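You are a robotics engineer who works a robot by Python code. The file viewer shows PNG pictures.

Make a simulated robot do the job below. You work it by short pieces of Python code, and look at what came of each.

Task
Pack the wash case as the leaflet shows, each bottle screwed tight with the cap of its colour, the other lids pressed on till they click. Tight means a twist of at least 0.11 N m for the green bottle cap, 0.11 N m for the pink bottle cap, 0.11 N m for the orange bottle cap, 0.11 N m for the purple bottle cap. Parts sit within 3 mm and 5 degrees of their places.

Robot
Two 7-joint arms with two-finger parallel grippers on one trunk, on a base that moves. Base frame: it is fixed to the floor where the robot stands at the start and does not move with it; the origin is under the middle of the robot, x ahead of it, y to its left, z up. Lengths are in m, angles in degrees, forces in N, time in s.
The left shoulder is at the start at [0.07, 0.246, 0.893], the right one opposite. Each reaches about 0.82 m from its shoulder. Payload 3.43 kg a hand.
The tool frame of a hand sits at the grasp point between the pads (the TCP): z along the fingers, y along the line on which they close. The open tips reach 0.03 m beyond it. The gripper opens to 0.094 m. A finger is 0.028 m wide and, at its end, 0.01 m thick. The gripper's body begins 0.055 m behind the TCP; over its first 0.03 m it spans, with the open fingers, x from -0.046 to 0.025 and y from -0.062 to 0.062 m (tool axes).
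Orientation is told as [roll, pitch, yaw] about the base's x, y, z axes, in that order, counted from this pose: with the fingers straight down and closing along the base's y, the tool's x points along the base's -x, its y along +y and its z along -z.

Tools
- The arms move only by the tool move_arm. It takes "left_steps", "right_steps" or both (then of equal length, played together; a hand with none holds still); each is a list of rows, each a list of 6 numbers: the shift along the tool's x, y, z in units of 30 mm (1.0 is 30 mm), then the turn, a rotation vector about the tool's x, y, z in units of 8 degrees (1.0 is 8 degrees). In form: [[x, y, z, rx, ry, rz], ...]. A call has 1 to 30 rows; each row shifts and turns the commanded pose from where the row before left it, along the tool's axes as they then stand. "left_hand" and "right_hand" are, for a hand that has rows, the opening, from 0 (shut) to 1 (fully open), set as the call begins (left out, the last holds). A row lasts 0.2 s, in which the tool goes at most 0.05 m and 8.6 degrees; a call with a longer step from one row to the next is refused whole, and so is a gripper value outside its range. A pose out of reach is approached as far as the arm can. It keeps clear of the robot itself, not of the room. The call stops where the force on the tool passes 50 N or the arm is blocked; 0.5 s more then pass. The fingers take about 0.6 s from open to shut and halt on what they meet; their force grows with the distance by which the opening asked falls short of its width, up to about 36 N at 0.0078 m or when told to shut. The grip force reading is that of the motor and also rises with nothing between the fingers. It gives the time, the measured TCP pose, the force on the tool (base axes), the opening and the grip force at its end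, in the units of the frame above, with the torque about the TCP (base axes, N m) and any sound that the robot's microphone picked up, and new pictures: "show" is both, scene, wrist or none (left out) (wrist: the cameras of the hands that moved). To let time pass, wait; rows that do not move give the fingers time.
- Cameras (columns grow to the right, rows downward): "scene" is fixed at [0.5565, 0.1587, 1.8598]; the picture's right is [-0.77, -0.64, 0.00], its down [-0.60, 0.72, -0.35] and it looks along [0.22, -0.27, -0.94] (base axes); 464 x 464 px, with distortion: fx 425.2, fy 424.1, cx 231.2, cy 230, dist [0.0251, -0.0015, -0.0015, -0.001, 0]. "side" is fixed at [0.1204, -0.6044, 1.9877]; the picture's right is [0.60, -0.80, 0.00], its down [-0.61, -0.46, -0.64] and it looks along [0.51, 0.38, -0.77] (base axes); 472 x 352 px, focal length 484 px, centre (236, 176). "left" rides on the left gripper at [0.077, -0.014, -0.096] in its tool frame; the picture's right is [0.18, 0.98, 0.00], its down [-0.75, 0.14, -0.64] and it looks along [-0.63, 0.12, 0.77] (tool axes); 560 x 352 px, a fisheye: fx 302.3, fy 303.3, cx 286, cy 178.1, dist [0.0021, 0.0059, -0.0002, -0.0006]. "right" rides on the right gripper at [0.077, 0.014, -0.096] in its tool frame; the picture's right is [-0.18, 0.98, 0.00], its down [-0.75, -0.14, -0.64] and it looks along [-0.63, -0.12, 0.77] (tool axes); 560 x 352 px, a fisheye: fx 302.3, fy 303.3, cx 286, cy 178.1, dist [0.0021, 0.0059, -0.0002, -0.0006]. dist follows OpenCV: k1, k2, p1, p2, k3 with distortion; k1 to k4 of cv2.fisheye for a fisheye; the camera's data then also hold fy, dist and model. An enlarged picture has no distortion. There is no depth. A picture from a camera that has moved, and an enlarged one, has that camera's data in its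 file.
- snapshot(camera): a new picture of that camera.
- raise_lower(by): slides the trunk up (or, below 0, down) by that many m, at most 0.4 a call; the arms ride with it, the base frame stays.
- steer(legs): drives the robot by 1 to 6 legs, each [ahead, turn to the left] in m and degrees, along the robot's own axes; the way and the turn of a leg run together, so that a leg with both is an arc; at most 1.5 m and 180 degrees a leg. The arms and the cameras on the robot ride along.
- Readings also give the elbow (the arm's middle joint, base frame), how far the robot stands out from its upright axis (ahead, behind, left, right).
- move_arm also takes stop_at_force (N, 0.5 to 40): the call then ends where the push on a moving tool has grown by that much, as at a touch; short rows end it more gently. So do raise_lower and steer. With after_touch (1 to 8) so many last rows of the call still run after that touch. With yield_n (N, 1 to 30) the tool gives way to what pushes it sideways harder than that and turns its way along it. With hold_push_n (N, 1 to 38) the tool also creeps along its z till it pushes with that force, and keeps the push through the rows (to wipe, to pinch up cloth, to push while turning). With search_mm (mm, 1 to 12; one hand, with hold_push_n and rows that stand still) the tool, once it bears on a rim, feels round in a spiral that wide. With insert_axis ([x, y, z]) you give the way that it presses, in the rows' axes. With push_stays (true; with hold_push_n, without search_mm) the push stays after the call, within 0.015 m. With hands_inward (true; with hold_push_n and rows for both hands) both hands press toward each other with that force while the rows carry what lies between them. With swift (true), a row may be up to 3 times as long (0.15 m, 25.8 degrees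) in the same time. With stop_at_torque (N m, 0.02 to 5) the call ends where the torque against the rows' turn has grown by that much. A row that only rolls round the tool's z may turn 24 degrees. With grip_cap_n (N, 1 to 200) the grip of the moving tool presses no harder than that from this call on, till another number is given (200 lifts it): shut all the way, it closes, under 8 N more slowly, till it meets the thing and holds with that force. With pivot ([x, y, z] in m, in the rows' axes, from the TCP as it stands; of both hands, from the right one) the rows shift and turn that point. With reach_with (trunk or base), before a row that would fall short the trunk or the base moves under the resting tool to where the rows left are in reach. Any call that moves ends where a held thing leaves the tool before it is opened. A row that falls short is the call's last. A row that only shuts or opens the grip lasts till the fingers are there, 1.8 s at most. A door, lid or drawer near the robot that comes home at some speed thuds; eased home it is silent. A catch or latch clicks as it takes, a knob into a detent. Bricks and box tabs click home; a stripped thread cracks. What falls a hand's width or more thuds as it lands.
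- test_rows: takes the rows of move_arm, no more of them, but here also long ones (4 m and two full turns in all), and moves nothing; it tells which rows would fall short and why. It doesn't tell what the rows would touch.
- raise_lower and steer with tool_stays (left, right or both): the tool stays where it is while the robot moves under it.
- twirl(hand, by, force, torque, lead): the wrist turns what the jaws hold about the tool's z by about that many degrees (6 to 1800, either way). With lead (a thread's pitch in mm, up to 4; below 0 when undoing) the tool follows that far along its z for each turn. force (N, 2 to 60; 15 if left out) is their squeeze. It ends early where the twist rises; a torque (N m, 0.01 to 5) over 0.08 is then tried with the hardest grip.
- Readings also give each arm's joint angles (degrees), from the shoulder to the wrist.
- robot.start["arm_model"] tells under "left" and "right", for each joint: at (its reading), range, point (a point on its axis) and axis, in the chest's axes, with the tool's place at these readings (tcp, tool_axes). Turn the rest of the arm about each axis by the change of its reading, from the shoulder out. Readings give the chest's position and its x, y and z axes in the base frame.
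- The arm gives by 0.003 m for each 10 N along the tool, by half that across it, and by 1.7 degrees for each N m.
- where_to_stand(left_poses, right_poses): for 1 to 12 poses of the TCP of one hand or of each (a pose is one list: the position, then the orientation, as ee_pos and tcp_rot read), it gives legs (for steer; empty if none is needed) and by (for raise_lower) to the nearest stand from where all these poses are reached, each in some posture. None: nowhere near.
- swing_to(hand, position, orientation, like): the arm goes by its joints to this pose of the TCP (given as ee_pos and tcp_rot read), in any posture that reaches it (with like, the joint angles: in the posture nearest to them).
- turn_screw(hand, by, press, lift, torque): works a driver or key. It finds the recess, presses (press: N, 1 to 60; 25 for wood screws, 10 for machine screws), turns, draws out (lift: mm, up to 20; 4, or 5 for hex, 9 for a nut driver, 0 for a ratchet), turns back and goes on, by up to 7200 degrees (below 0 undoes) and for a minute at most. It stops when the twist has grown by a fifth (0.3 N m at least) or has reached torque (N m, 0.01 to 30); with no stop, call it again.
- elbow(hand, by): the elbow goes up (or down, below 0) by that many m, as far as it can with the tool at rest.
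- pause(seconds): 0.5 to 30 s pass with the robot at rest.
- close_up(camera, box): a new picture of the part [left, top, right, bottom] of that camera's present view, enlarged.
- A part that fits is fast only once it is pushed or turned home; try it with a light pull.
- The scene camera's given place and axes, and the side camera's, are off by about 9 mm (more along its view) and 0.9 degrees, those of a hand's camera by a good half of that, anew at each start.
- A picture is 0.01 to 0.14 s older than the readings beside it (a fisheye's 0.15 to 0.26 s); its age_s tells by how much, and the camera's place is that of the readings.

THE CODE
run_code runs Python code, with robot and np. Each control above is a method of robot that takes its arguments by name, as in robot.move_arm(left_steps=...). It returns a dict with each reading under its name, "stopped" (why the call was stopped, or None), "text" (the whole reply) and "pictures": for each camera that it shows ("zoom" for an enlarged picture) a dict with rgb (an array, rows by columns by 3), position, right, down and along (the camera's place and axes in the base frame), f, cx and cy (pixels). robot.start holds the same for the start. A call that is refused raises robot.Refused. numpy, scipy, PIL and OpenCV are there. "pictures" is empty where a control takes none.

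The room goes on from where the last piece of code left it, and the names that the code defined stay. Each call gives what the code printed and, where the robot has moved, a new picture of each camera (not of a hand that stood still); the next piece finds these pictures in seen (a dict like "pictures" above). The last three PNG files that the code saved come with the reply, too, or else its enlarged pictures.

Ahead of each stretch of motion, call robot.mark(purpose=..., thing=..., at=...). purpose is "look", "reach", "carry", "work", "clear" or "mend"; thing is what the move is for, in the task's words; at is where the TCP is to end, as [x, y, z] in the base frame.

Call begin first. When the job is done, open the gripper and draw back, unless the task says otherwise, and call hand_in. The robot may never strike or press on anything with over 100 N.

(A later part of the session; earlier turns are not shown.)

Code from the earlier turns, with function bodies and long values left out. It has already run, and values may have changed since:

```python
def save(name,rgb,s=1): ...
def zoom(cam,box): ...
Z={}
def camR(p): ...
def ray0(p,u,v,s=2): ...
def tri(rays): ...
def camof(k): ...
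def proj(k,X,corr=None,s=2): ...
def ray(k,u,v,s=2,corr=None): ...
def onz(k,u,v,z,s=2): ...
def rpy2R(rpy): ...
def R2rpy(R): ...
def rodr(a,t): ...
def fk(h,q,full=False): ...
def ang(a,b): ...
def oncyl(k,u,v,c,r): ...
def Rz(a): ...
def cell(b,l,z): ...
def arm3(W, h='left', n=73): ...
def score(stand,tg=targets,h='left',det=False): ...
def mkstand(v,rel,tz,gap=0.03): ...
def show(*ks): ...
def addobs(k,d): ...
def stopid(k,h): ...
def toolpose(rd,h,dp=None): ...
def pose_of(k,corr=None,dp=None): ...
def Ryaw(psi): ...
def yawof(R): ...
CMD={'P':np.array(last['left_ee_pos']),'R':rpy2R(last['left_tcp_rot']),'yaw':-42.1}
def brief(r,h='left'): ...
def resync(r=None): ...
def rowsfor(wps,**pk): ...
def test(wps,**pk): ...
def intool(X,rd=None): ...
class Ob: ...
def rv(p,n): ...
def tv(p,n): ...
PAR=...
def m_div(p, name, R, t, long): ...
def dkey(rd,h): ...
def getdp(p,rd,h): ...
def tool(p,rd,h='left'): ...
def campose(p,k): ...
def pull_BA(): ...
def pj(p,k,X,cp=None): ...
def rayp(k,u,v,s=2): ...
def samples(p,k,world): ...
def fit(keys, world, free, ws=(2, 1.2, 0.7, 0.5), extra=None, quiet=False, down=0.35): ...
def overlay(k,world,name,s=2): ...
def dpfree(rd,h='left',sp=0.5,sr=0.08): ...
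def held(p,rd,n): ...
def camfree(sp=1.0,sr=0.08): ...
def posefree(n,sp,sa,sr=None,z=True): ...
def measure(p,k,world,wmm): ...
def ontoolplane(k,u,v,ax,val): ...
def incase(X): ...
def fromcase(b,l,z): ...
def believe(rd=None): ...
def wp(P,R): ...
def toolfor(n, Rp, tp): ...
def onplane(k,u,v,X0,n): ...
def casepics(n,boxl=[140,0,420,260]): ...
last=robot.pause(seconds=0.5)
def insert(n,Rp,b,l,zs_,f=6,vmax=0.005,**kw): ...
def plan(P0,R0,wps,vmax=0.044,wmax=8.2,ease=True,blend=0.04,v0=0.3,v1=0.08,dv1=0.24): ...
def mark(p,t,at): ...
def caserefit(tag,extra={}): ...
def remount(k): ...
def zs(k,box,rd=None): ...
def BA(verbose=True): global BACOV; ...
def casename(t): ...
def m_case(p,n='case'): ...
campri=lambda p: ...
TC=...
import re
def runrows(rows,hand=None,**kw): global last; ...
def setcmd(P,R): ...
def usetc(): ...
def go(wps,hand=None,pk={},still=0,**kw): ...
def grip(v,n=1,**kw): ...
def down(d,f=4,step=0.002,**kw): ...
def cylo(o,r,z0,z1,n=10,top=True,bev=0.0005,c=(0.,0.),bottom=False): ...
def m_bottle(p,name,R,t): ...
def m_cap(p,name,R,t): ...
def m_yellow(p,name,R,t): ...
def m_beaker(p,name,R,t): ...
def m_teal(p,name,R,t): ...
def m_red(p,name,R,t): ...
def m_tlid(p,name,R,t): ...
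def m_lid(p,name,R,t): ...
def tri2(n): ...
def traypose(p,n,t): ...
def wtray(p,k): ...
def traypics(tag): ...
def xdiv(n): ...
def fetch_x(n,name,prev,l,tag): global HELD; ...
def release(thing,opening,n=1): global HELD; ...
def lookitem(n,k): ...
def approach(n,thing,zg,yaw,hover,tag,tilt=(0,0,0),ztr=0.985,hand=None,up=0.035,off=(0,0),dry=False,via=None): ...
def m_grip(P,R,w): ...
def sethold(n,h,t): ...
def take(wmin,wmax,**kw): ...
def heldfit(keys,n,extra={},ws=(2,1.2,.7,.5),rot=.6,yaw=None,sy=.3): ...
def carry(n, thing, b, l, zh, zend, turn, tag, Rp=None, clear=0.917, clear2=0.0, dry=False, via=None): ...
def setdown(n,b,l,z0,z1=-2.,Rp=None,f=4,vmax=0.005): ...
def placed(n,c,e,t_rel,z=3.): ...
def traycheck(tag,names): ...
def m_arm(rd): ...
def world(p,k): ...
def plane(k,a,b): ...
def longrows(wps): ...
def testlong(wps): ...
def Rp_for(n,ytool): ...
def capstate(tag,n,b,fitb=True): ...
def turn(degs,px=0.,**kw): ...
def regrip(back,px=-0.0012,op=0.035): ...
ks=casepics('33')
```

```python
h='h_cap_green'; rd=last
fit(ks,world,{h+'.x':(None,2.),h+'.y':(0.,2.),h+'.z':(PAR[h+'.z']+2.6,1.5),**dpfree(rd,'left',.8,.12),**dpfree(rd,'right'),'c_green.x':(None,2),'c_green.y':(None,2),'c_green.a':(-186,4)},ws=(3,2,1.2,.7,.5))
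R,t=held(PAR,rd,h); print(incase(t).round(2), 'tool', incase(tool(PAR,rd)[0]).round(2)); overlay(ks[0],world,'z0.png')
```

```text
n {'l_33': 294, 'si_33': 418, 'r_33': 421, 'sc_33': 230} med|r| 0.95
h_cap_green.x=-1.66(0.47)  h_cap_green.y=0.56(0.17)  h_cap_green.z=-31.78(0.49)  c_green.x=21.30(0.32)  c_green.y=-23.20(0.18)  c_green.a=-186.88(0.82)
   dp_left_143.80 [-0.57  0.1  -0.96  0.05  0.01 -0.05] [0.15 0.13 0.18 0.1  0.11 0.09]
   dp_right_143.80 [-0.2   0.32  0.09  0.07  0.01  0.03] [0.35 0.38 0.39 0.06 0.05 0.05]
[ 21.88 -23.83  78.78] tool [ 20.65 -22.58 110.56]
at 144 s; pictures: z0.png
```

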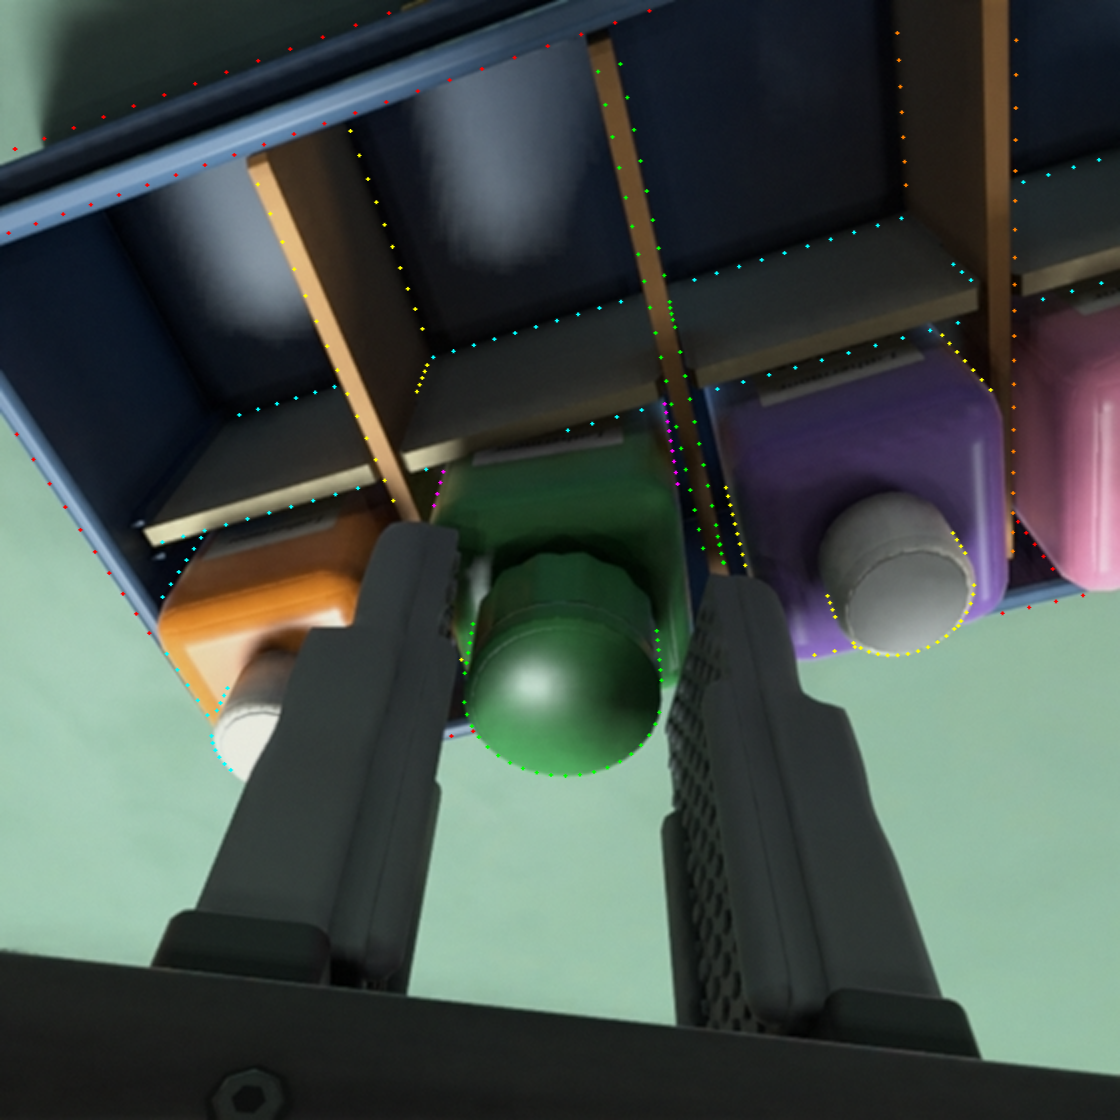

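```python
def turn(degs,px=0.,shift=None,still=0,**kw):
    rows=[[0,0,0,0,0,d/8] for d in degs]+[[0.]*6]*still; y0=yawof(rpy2R(last['left_tcp_rot'])); yc=CMD['yaw']
    if shift is not None: rows[0][:3]=list(TC['R'].T@np.array(shift)/0.03)
    if px: kw['pivot']=[float(px),0.,0.]
    r=runrows(rows,**kw); y1=yawof(rpy2R(r['left_tcp_rot'])); n=len(degs)
    if r['stopped']:
        m=re.search(r'row (\d+)',r['stopped']); n=int(m.group(1)) if m else n
    exp=-sum(degs[:n]); d=y1-y0; d+=360*round((exp-d)/360); CMD['yaw']=yc+d; TC['P']=np.array(r['left_ee_pos']); usetc(); print('   turned',round(-d,1),'yaw now',round(CMD['yaw'],1)); return r
r=grip(0); PAR[h+'.y']=0.
r=turn([4]+[8]*29,px=-0.0016,shift=rv(PAR,'case')@[0.0015,0,0],hold_push_n=7,stop_at_torque=0.15)
ks=casepics('34'); show(*ks[:3])
```

```text
t 144.4 stop None | pos [0.722, -0.36, 0.9133] rot [0.0, 0.0, -15.8] F [-0.1, -0.5, 0.6] M [0.02, 0.0, 0.0] w 0.0259 g 35.6 
   q [118.2, -7.6, 6.7, 69.3, 12.2, -56.7, 53.2] elbow [0.5644, -0.1406, 1.3034] chest [0.1747, -0.0676, 1.1922]
   >> left joints allow a turn about the tool's z of: [260.0, -110.0]
   vs TC mm [ 0.2 -0.2 -0.3] deg [0.02 0.08 0.16]
t 151.1 stop None | pos [0.725, -0.3618, 0.9118] rot [0.4, -0.3, 108.3] F [-2.2, 1.7, 4.4] M [0.1, 0.13, -0.01] w 0.0259 g 35.5 
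   q [103.5, 18.2, 48.8, 67.2, -39.9, -74.4, -151.8] elbow [0.6483, -0.0687, 1.2396] chest [0.1755, -0.0672, 1.1933]
   >> left joints allow a turn about the tool's z of: [30.0, -340.0]
   vs TC mm [ 1.7 -2.2 -1.7] deg [0.17 0.54 0.24]
   turned 235.9 yaw now -251.9
at 151 s; pictures: scene, left, side, z0.png, z1.png, z2.png
```

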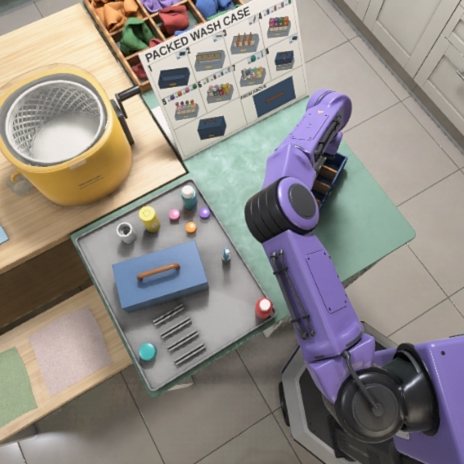

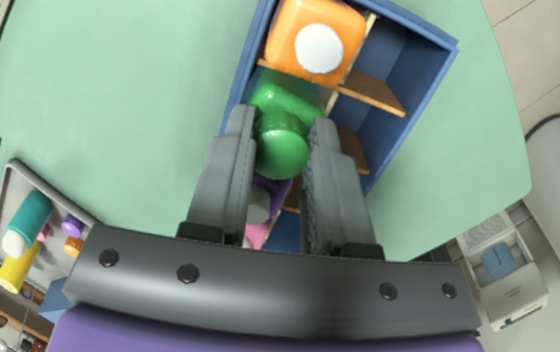

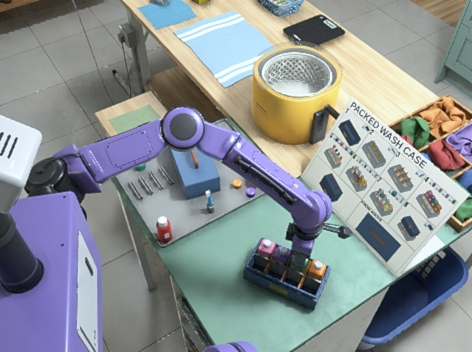

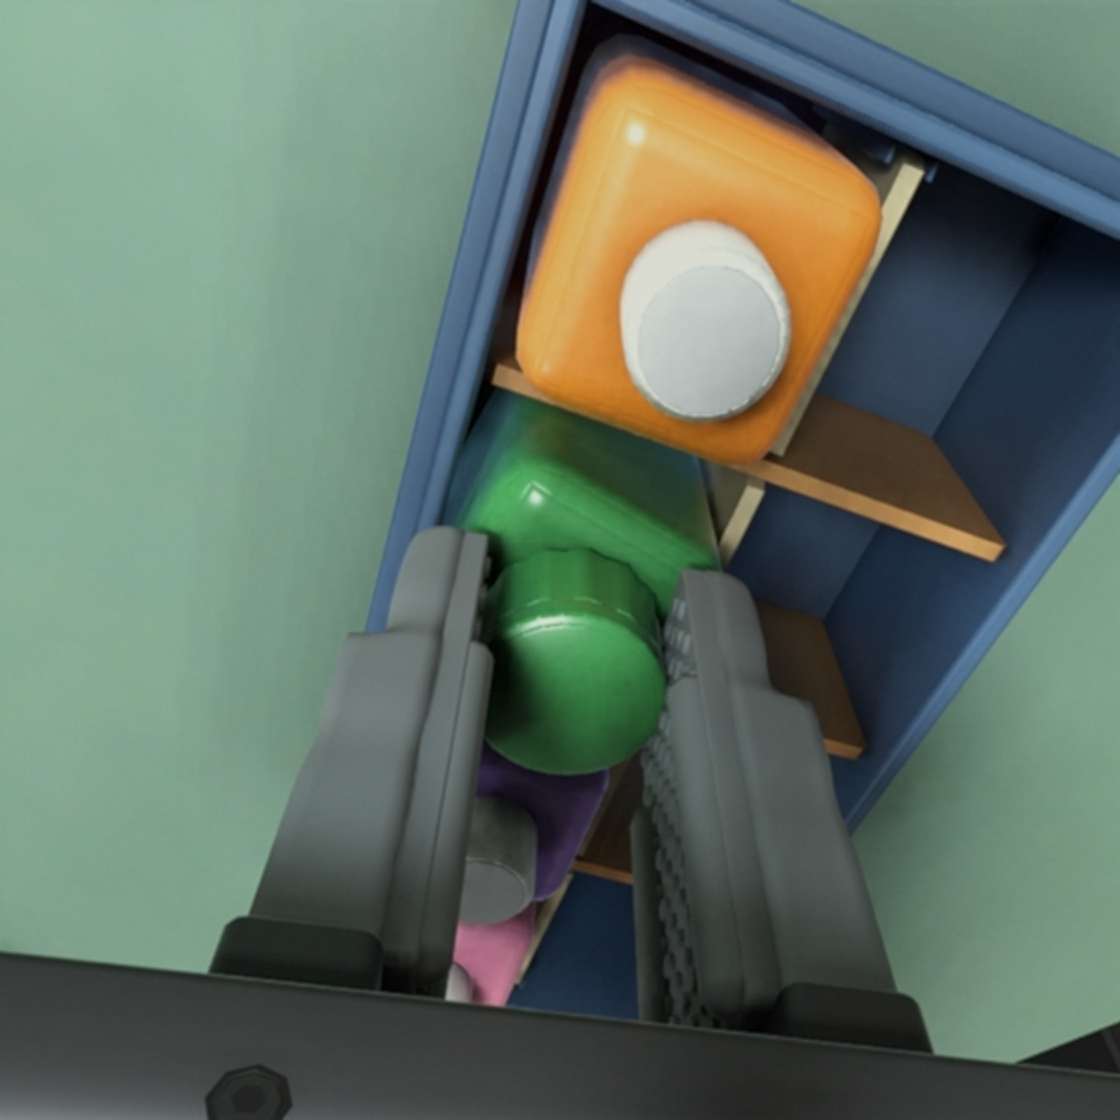

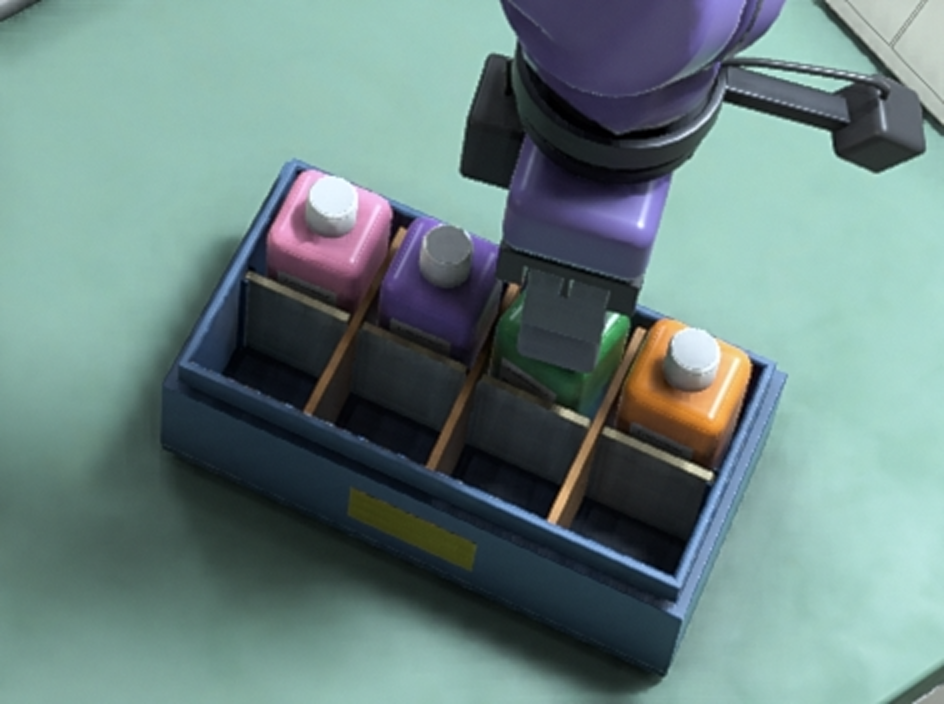

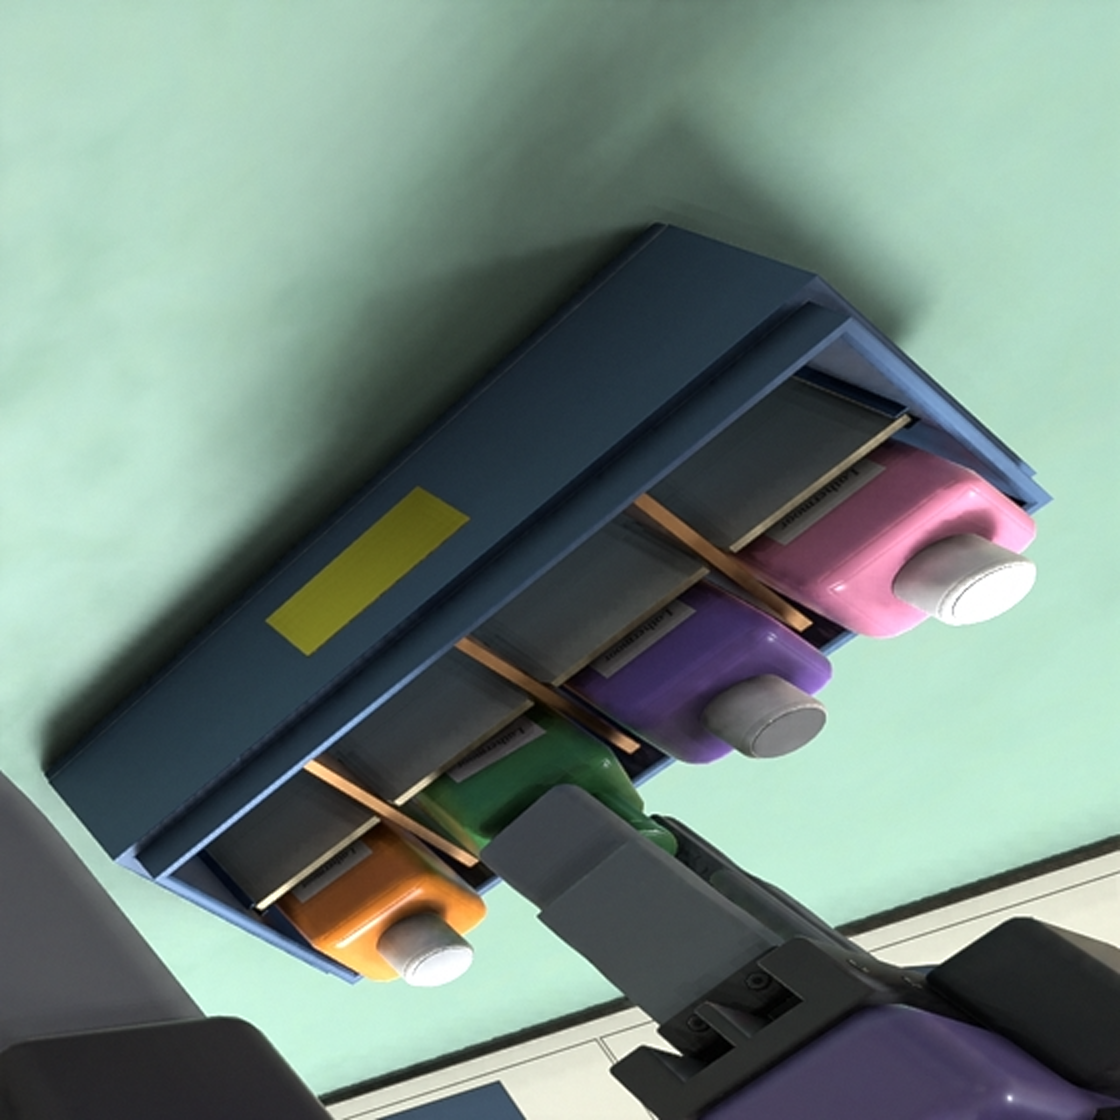

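```python
rd=last
fit(ks,world,{h+'.x':(None,1.),h+'.z':(None,1.),**dpfree(rd,'left',.8,.2),**dpfree(rd,'right'),'c_green.x':(23.5,2),'c_green.y':(-24,2),'c_green.a':(-193,4)},ws=(3,2,1.2,.7,.5))
R,t=held(PAR,rd,h); print(incase(t).round(2), 'tool', incase(tool(PAR,rd)[0]).round(2))
zs('l_34z',[245,85,325,185]); save('z0.png',Z['l_34z']['rgb'],2)
zs('r_34z',[490,145,540,185]); save('z1.png',Z['r_34z']['rgb'],2)
overlay(ks[0],world,'z2.png')
```

```text
n {'l_34': 248, 'si_34': 469, 'r_34': 362, 'sc_34': 45} med|r| 0.93
h_cap_green.x=-1.71(0.34)  h_cap_green.z=-31.97(0.43)  c_green.x=24.05(0.31)  c_green.y=-22.66(0.20)  c_green.a=-194.16(1.07)
   dp_left_151.10 [ 0.71  0.53 -0.59  0.01 -0.05  0.1 ] [0.2  0.17 0.33 0.13 0.17 0.09]
   dp_right_151.10 [-0.04  0.22  0.3   0.08 -0.04 -0.02] [0.34 0.38 0.39 0.05 0.05 0.04]
[ 24.33 -23.07  77.18] tool [ 24.8  -24.9  109.13]
at 151 s; pictures: z0.png, z1.png, z2.png
```

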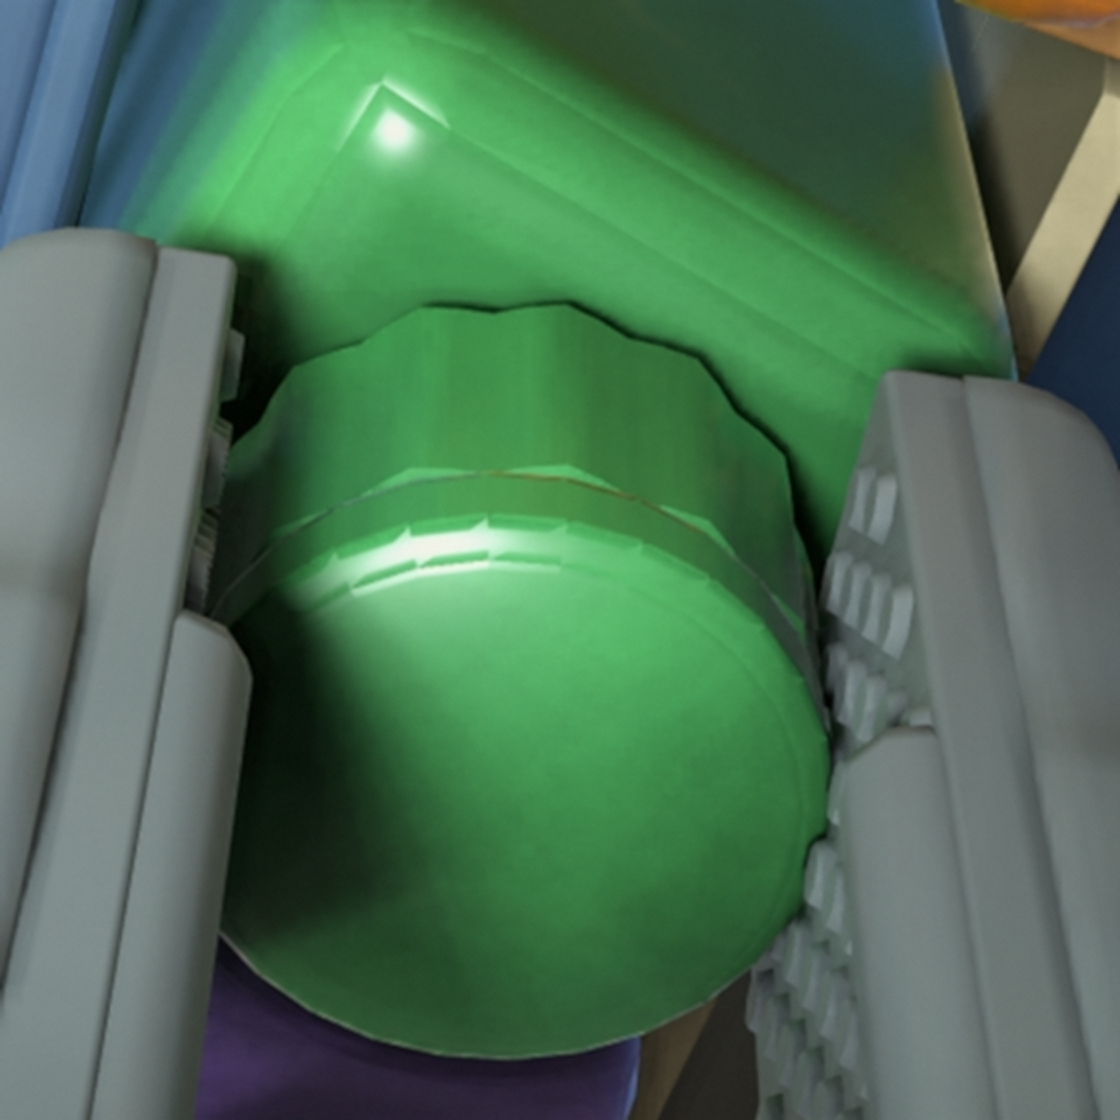

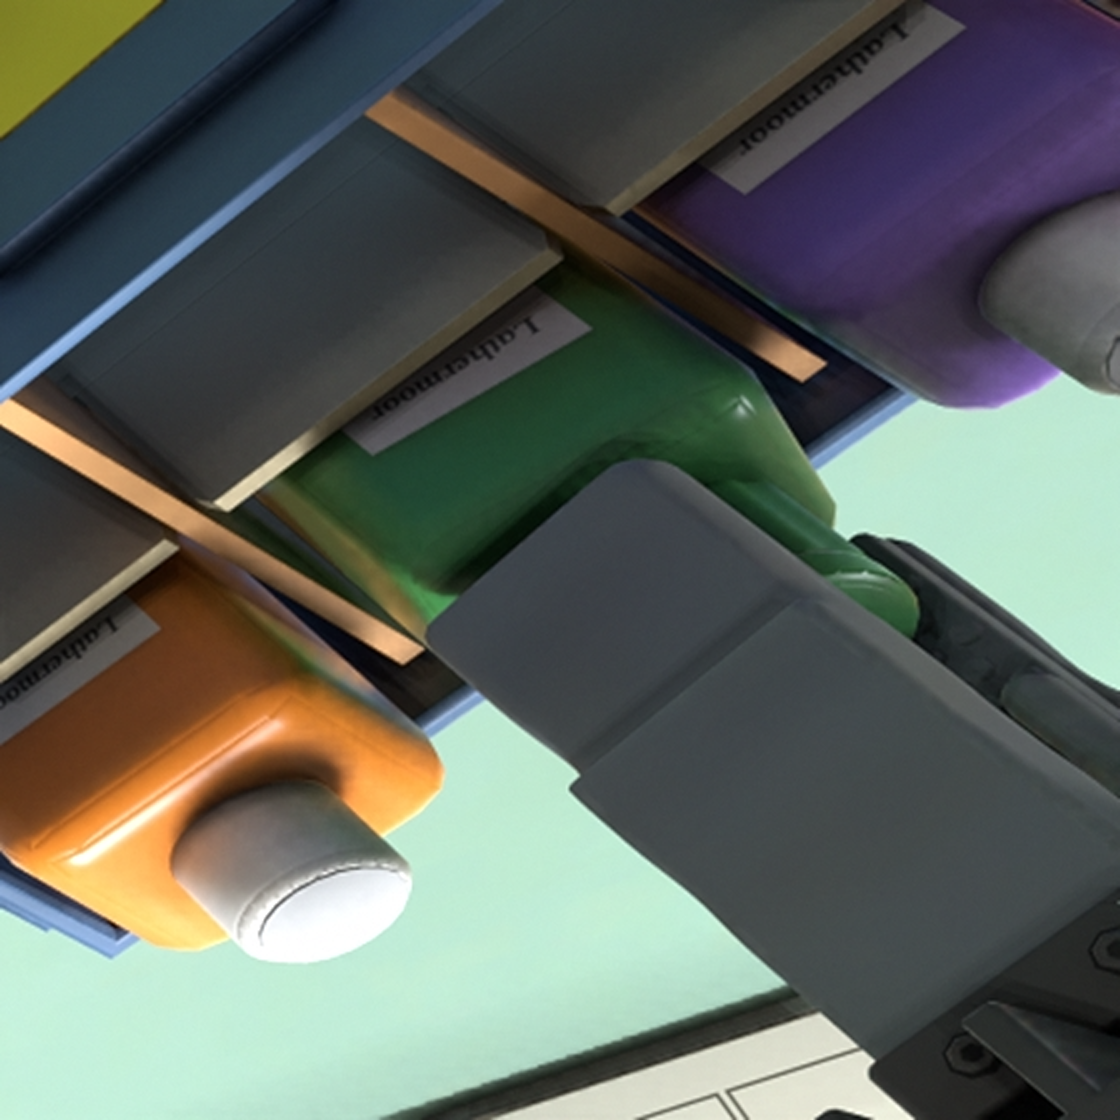

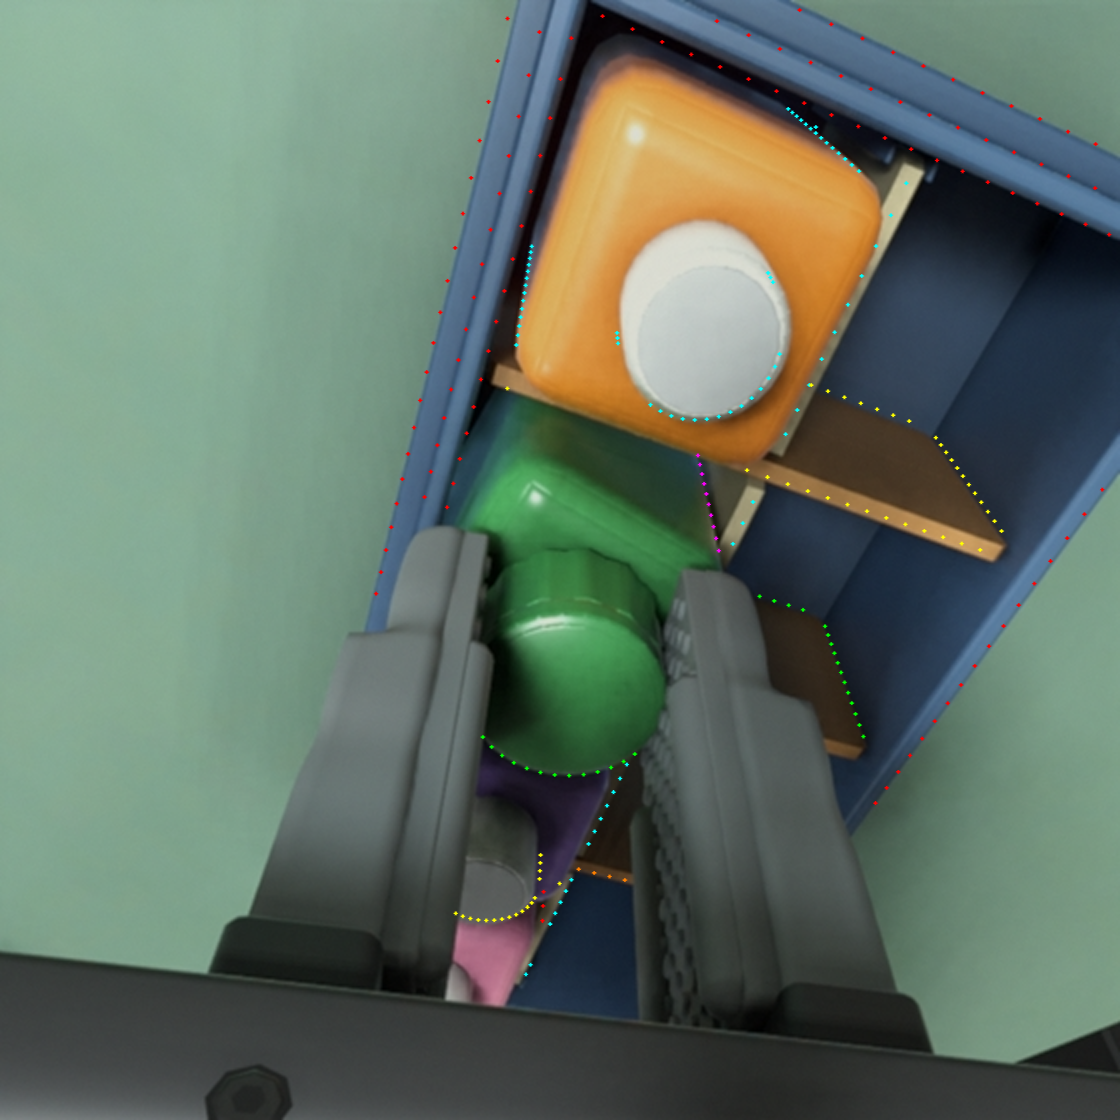

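```python
r=turn([5]*5,px=-0.0016,hold_push_n=6,stop_at_torque=0.15)
```

```text
t 152.9 stop None | pos [0.7249, -0.3616, 0.911] rot [0.1, 0.0, 82.9] F [-0.1, 1.5, 5.6] M [0.13, 0.16, -0.05] w 0.0259 g 36.2 
   q [100.2, 20.7, 55.4, 67.6, -45.5, -78.1, -173.7] elbow [0.6509, -0.0608, 1.23] chest [0.1757, -0.0673, 1.1933]
   >> left joints allow a turn about the tool's z of: [0.0, -360.0]
   vs TC mm [-0.1  0.2 -0.8] deg [-0.    0.09 -0.2 ]
   turned 25.4 yaw now -276.9
at 153 s; pictures: scene, left, side
```

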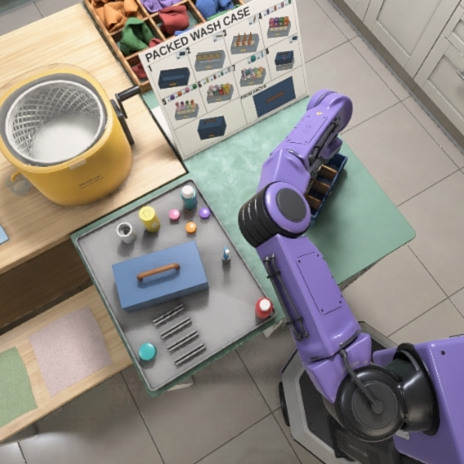

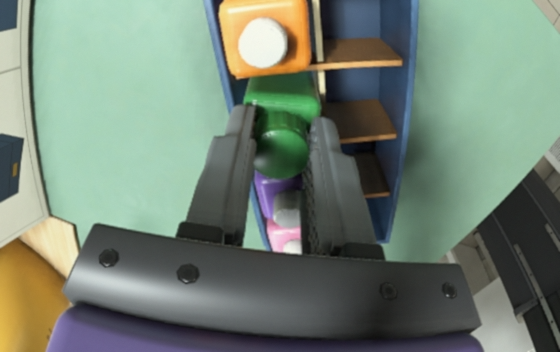

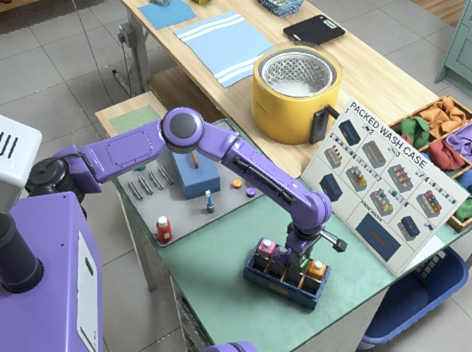

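```python
def regrip(back,px=-0.0012,op=0.035,lift=0.004):
    usetc(); n=int(np.ceil(back/23.9)); 
    rows=[[0,0,-lift/0.03,0,0,0]]+[[0,0,0,0,0,-back/n/8]]*n; yc=CMD['yaw']
    r=runrows(rows,hand=op/0.094,pivot=[px,0.,0.]); CMD['yaw']=yc+back; TC['P']=np.array(r['left_ee_pos']); usetc(); return r
r=regrip(262,px=-0.0017)
ks=casepics('35'); rd=last
fit(ks,world,{h+'.x':(None,2.),h+'.y':(0.,2.),h+'.z':(PAR[h+'.z']-2,2),**dpfree(rd,'left',.8,.12),**dpfree(rd,'right'),'c_green.x':(None,2),'c_green.y':(None,2),'c_green.a':(None,4)},ws=(3,2,1.2,.7,.5))
R,t=held(PAR,rd,h); print(incase(t).round(2), 'tool', incase(tool(PAR,rd)[0]).round(2)); overlay(ks[0],world,'z0.png')
zs('r_35z',[490,145,540,185]); save('z1.png',Z['r_35z']['rgb'],2)
```

```text
t 156.0 stop None | pos [0.722, -0.3592, 0.9108] rot [0.1, -0.1, -14.9] F [0.2, -0.3, 0.3] M [0.03, -0.01, 0.0] w 0.035 g 0.0 
   q [117.8, -6.7, 7.8, 69.1, 9.9, -56.8, 55.3] elbow [0.5662, -0.1391, 1.3039] chest [0.176, -0.0678, 1.1933]
   >> left joints allow a turn about the tool's z of: [270.0, -120.0]
   vs TC mm [-2.9  2.4 -4.2] deg [ 0.06 -0.15  0.03]
n {'l_35': 266, 'si_35': 424, 'r_35': 370, 'sc_35': 197} med|r| 0.95
h_cap_green.x=-1.98(0.59)  h_cap_green.y=0.44(0.20)  h_cap_green.z=-32.25(0.65)  c_green.x=23.49(0.30)  c_green.y=-22.97(0.18)  c_green.a=-194.48(1.00)
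   dp_left_156.00 [ 0.72  0.51  0.2   0.06 -0.02 -0.07] [0.15 0.14 0.2  0.1  0.11 0.09]
   dp_right_156.00 [-0.09  0.47 -0.24  0.08  0.07  0.03] [0.35 0.39 0.39 0.05 0.05 0.05]
[ 24.   -23.02  76.67] tool [ 22.3  -21.84 108.92]
at 156 s; pictures: scene, left, side, z0.png, z1.png
```

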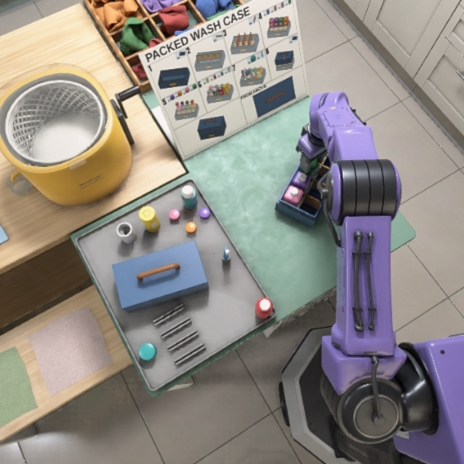

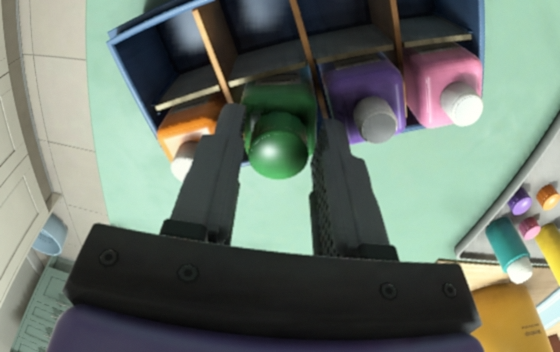

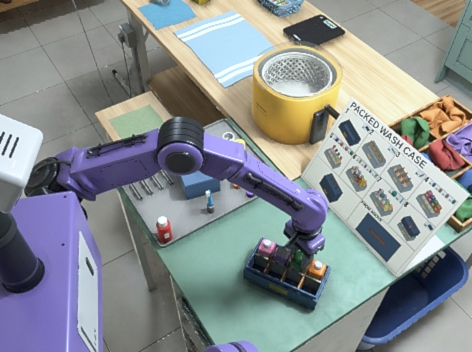

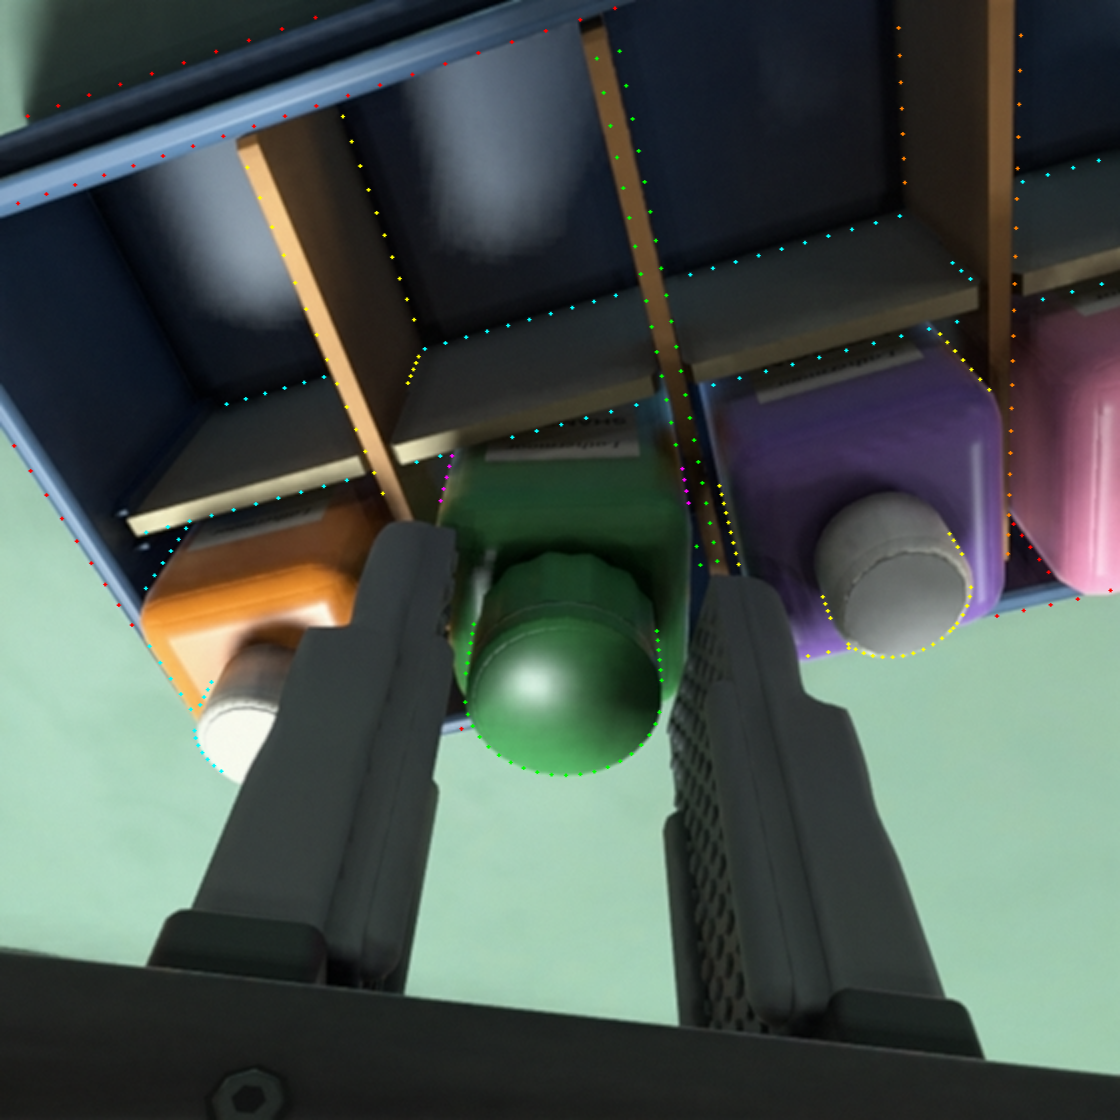

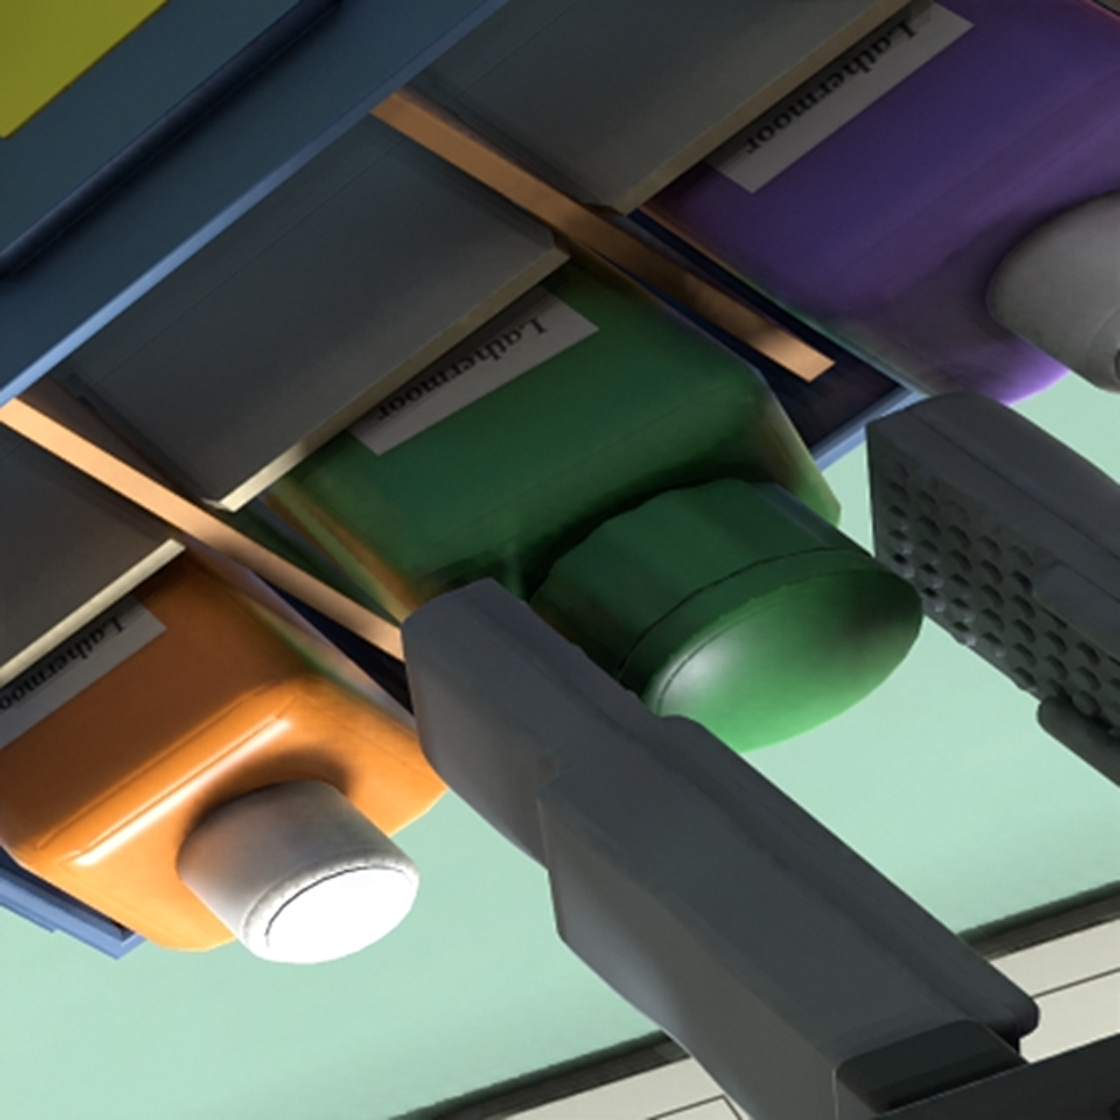

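```python
r=grip(0); PAR[h+'.y']=0.
r=turn([4]+[8]*29,px=-0.0018,hold_push_n=6,stop_at_torque=0.15)
ks=casepics('36'); show(*ks[:3])
```

```text
t 156.5 stop None | pos [0.722, -0.3596, 0.9106] rot [0.1, -0.1, -14.9] F [-0.6, 0.8, -0.1] M [-0.01, -0.02, 0.01] w 0.0263 g 35.5 
   q [117.7, -6.7, 7.8, 69.0, 9.9, -56.8, 55.3] elbow [0.5634, -0.1409, 1.2999] chest [0.1759, -0.0679, 1.1933]
   >> left joints allow a turn about the tool's z of: [270.0, -120.0]
   vs TC mm [ 0.  -0.4 -0.2] deg [ 0.05 -0.13  0.03]
t 160.0 stop stopped in row 15 (left hand): the torque grew by the amount asked; the commanded pose is now the measured one | pos [0.7254, -0.3594, 0.9109] rot [0.2, -0.2, -114.4] F [0.0, -0.1, 1.3] M [0.02, 0.0, -0.02] w 0.0263 g 35.8 
   q [113.8, 6.3, 25.4, 68.9, -16.6, -61.1, -29.0] elbow [0.61, -0.1033, 1.2868] chest [0.1759, -0.068, 1.1932]
   >> left joints allow a turn about the tool's z of: [160.0, -220.0]
   >> stopped in row 15 (left hand): the torque grew by the amount asked; the commanded pose is now the measured one
   vs TC mm [ 3.4 -0.1  0.2] deg [-0.31 -0.05 16.52]
   turned 99.5 yaw now -114.4
at 160 s; pictures: scene, left, side, z0.png, z1.png, z2.png
```

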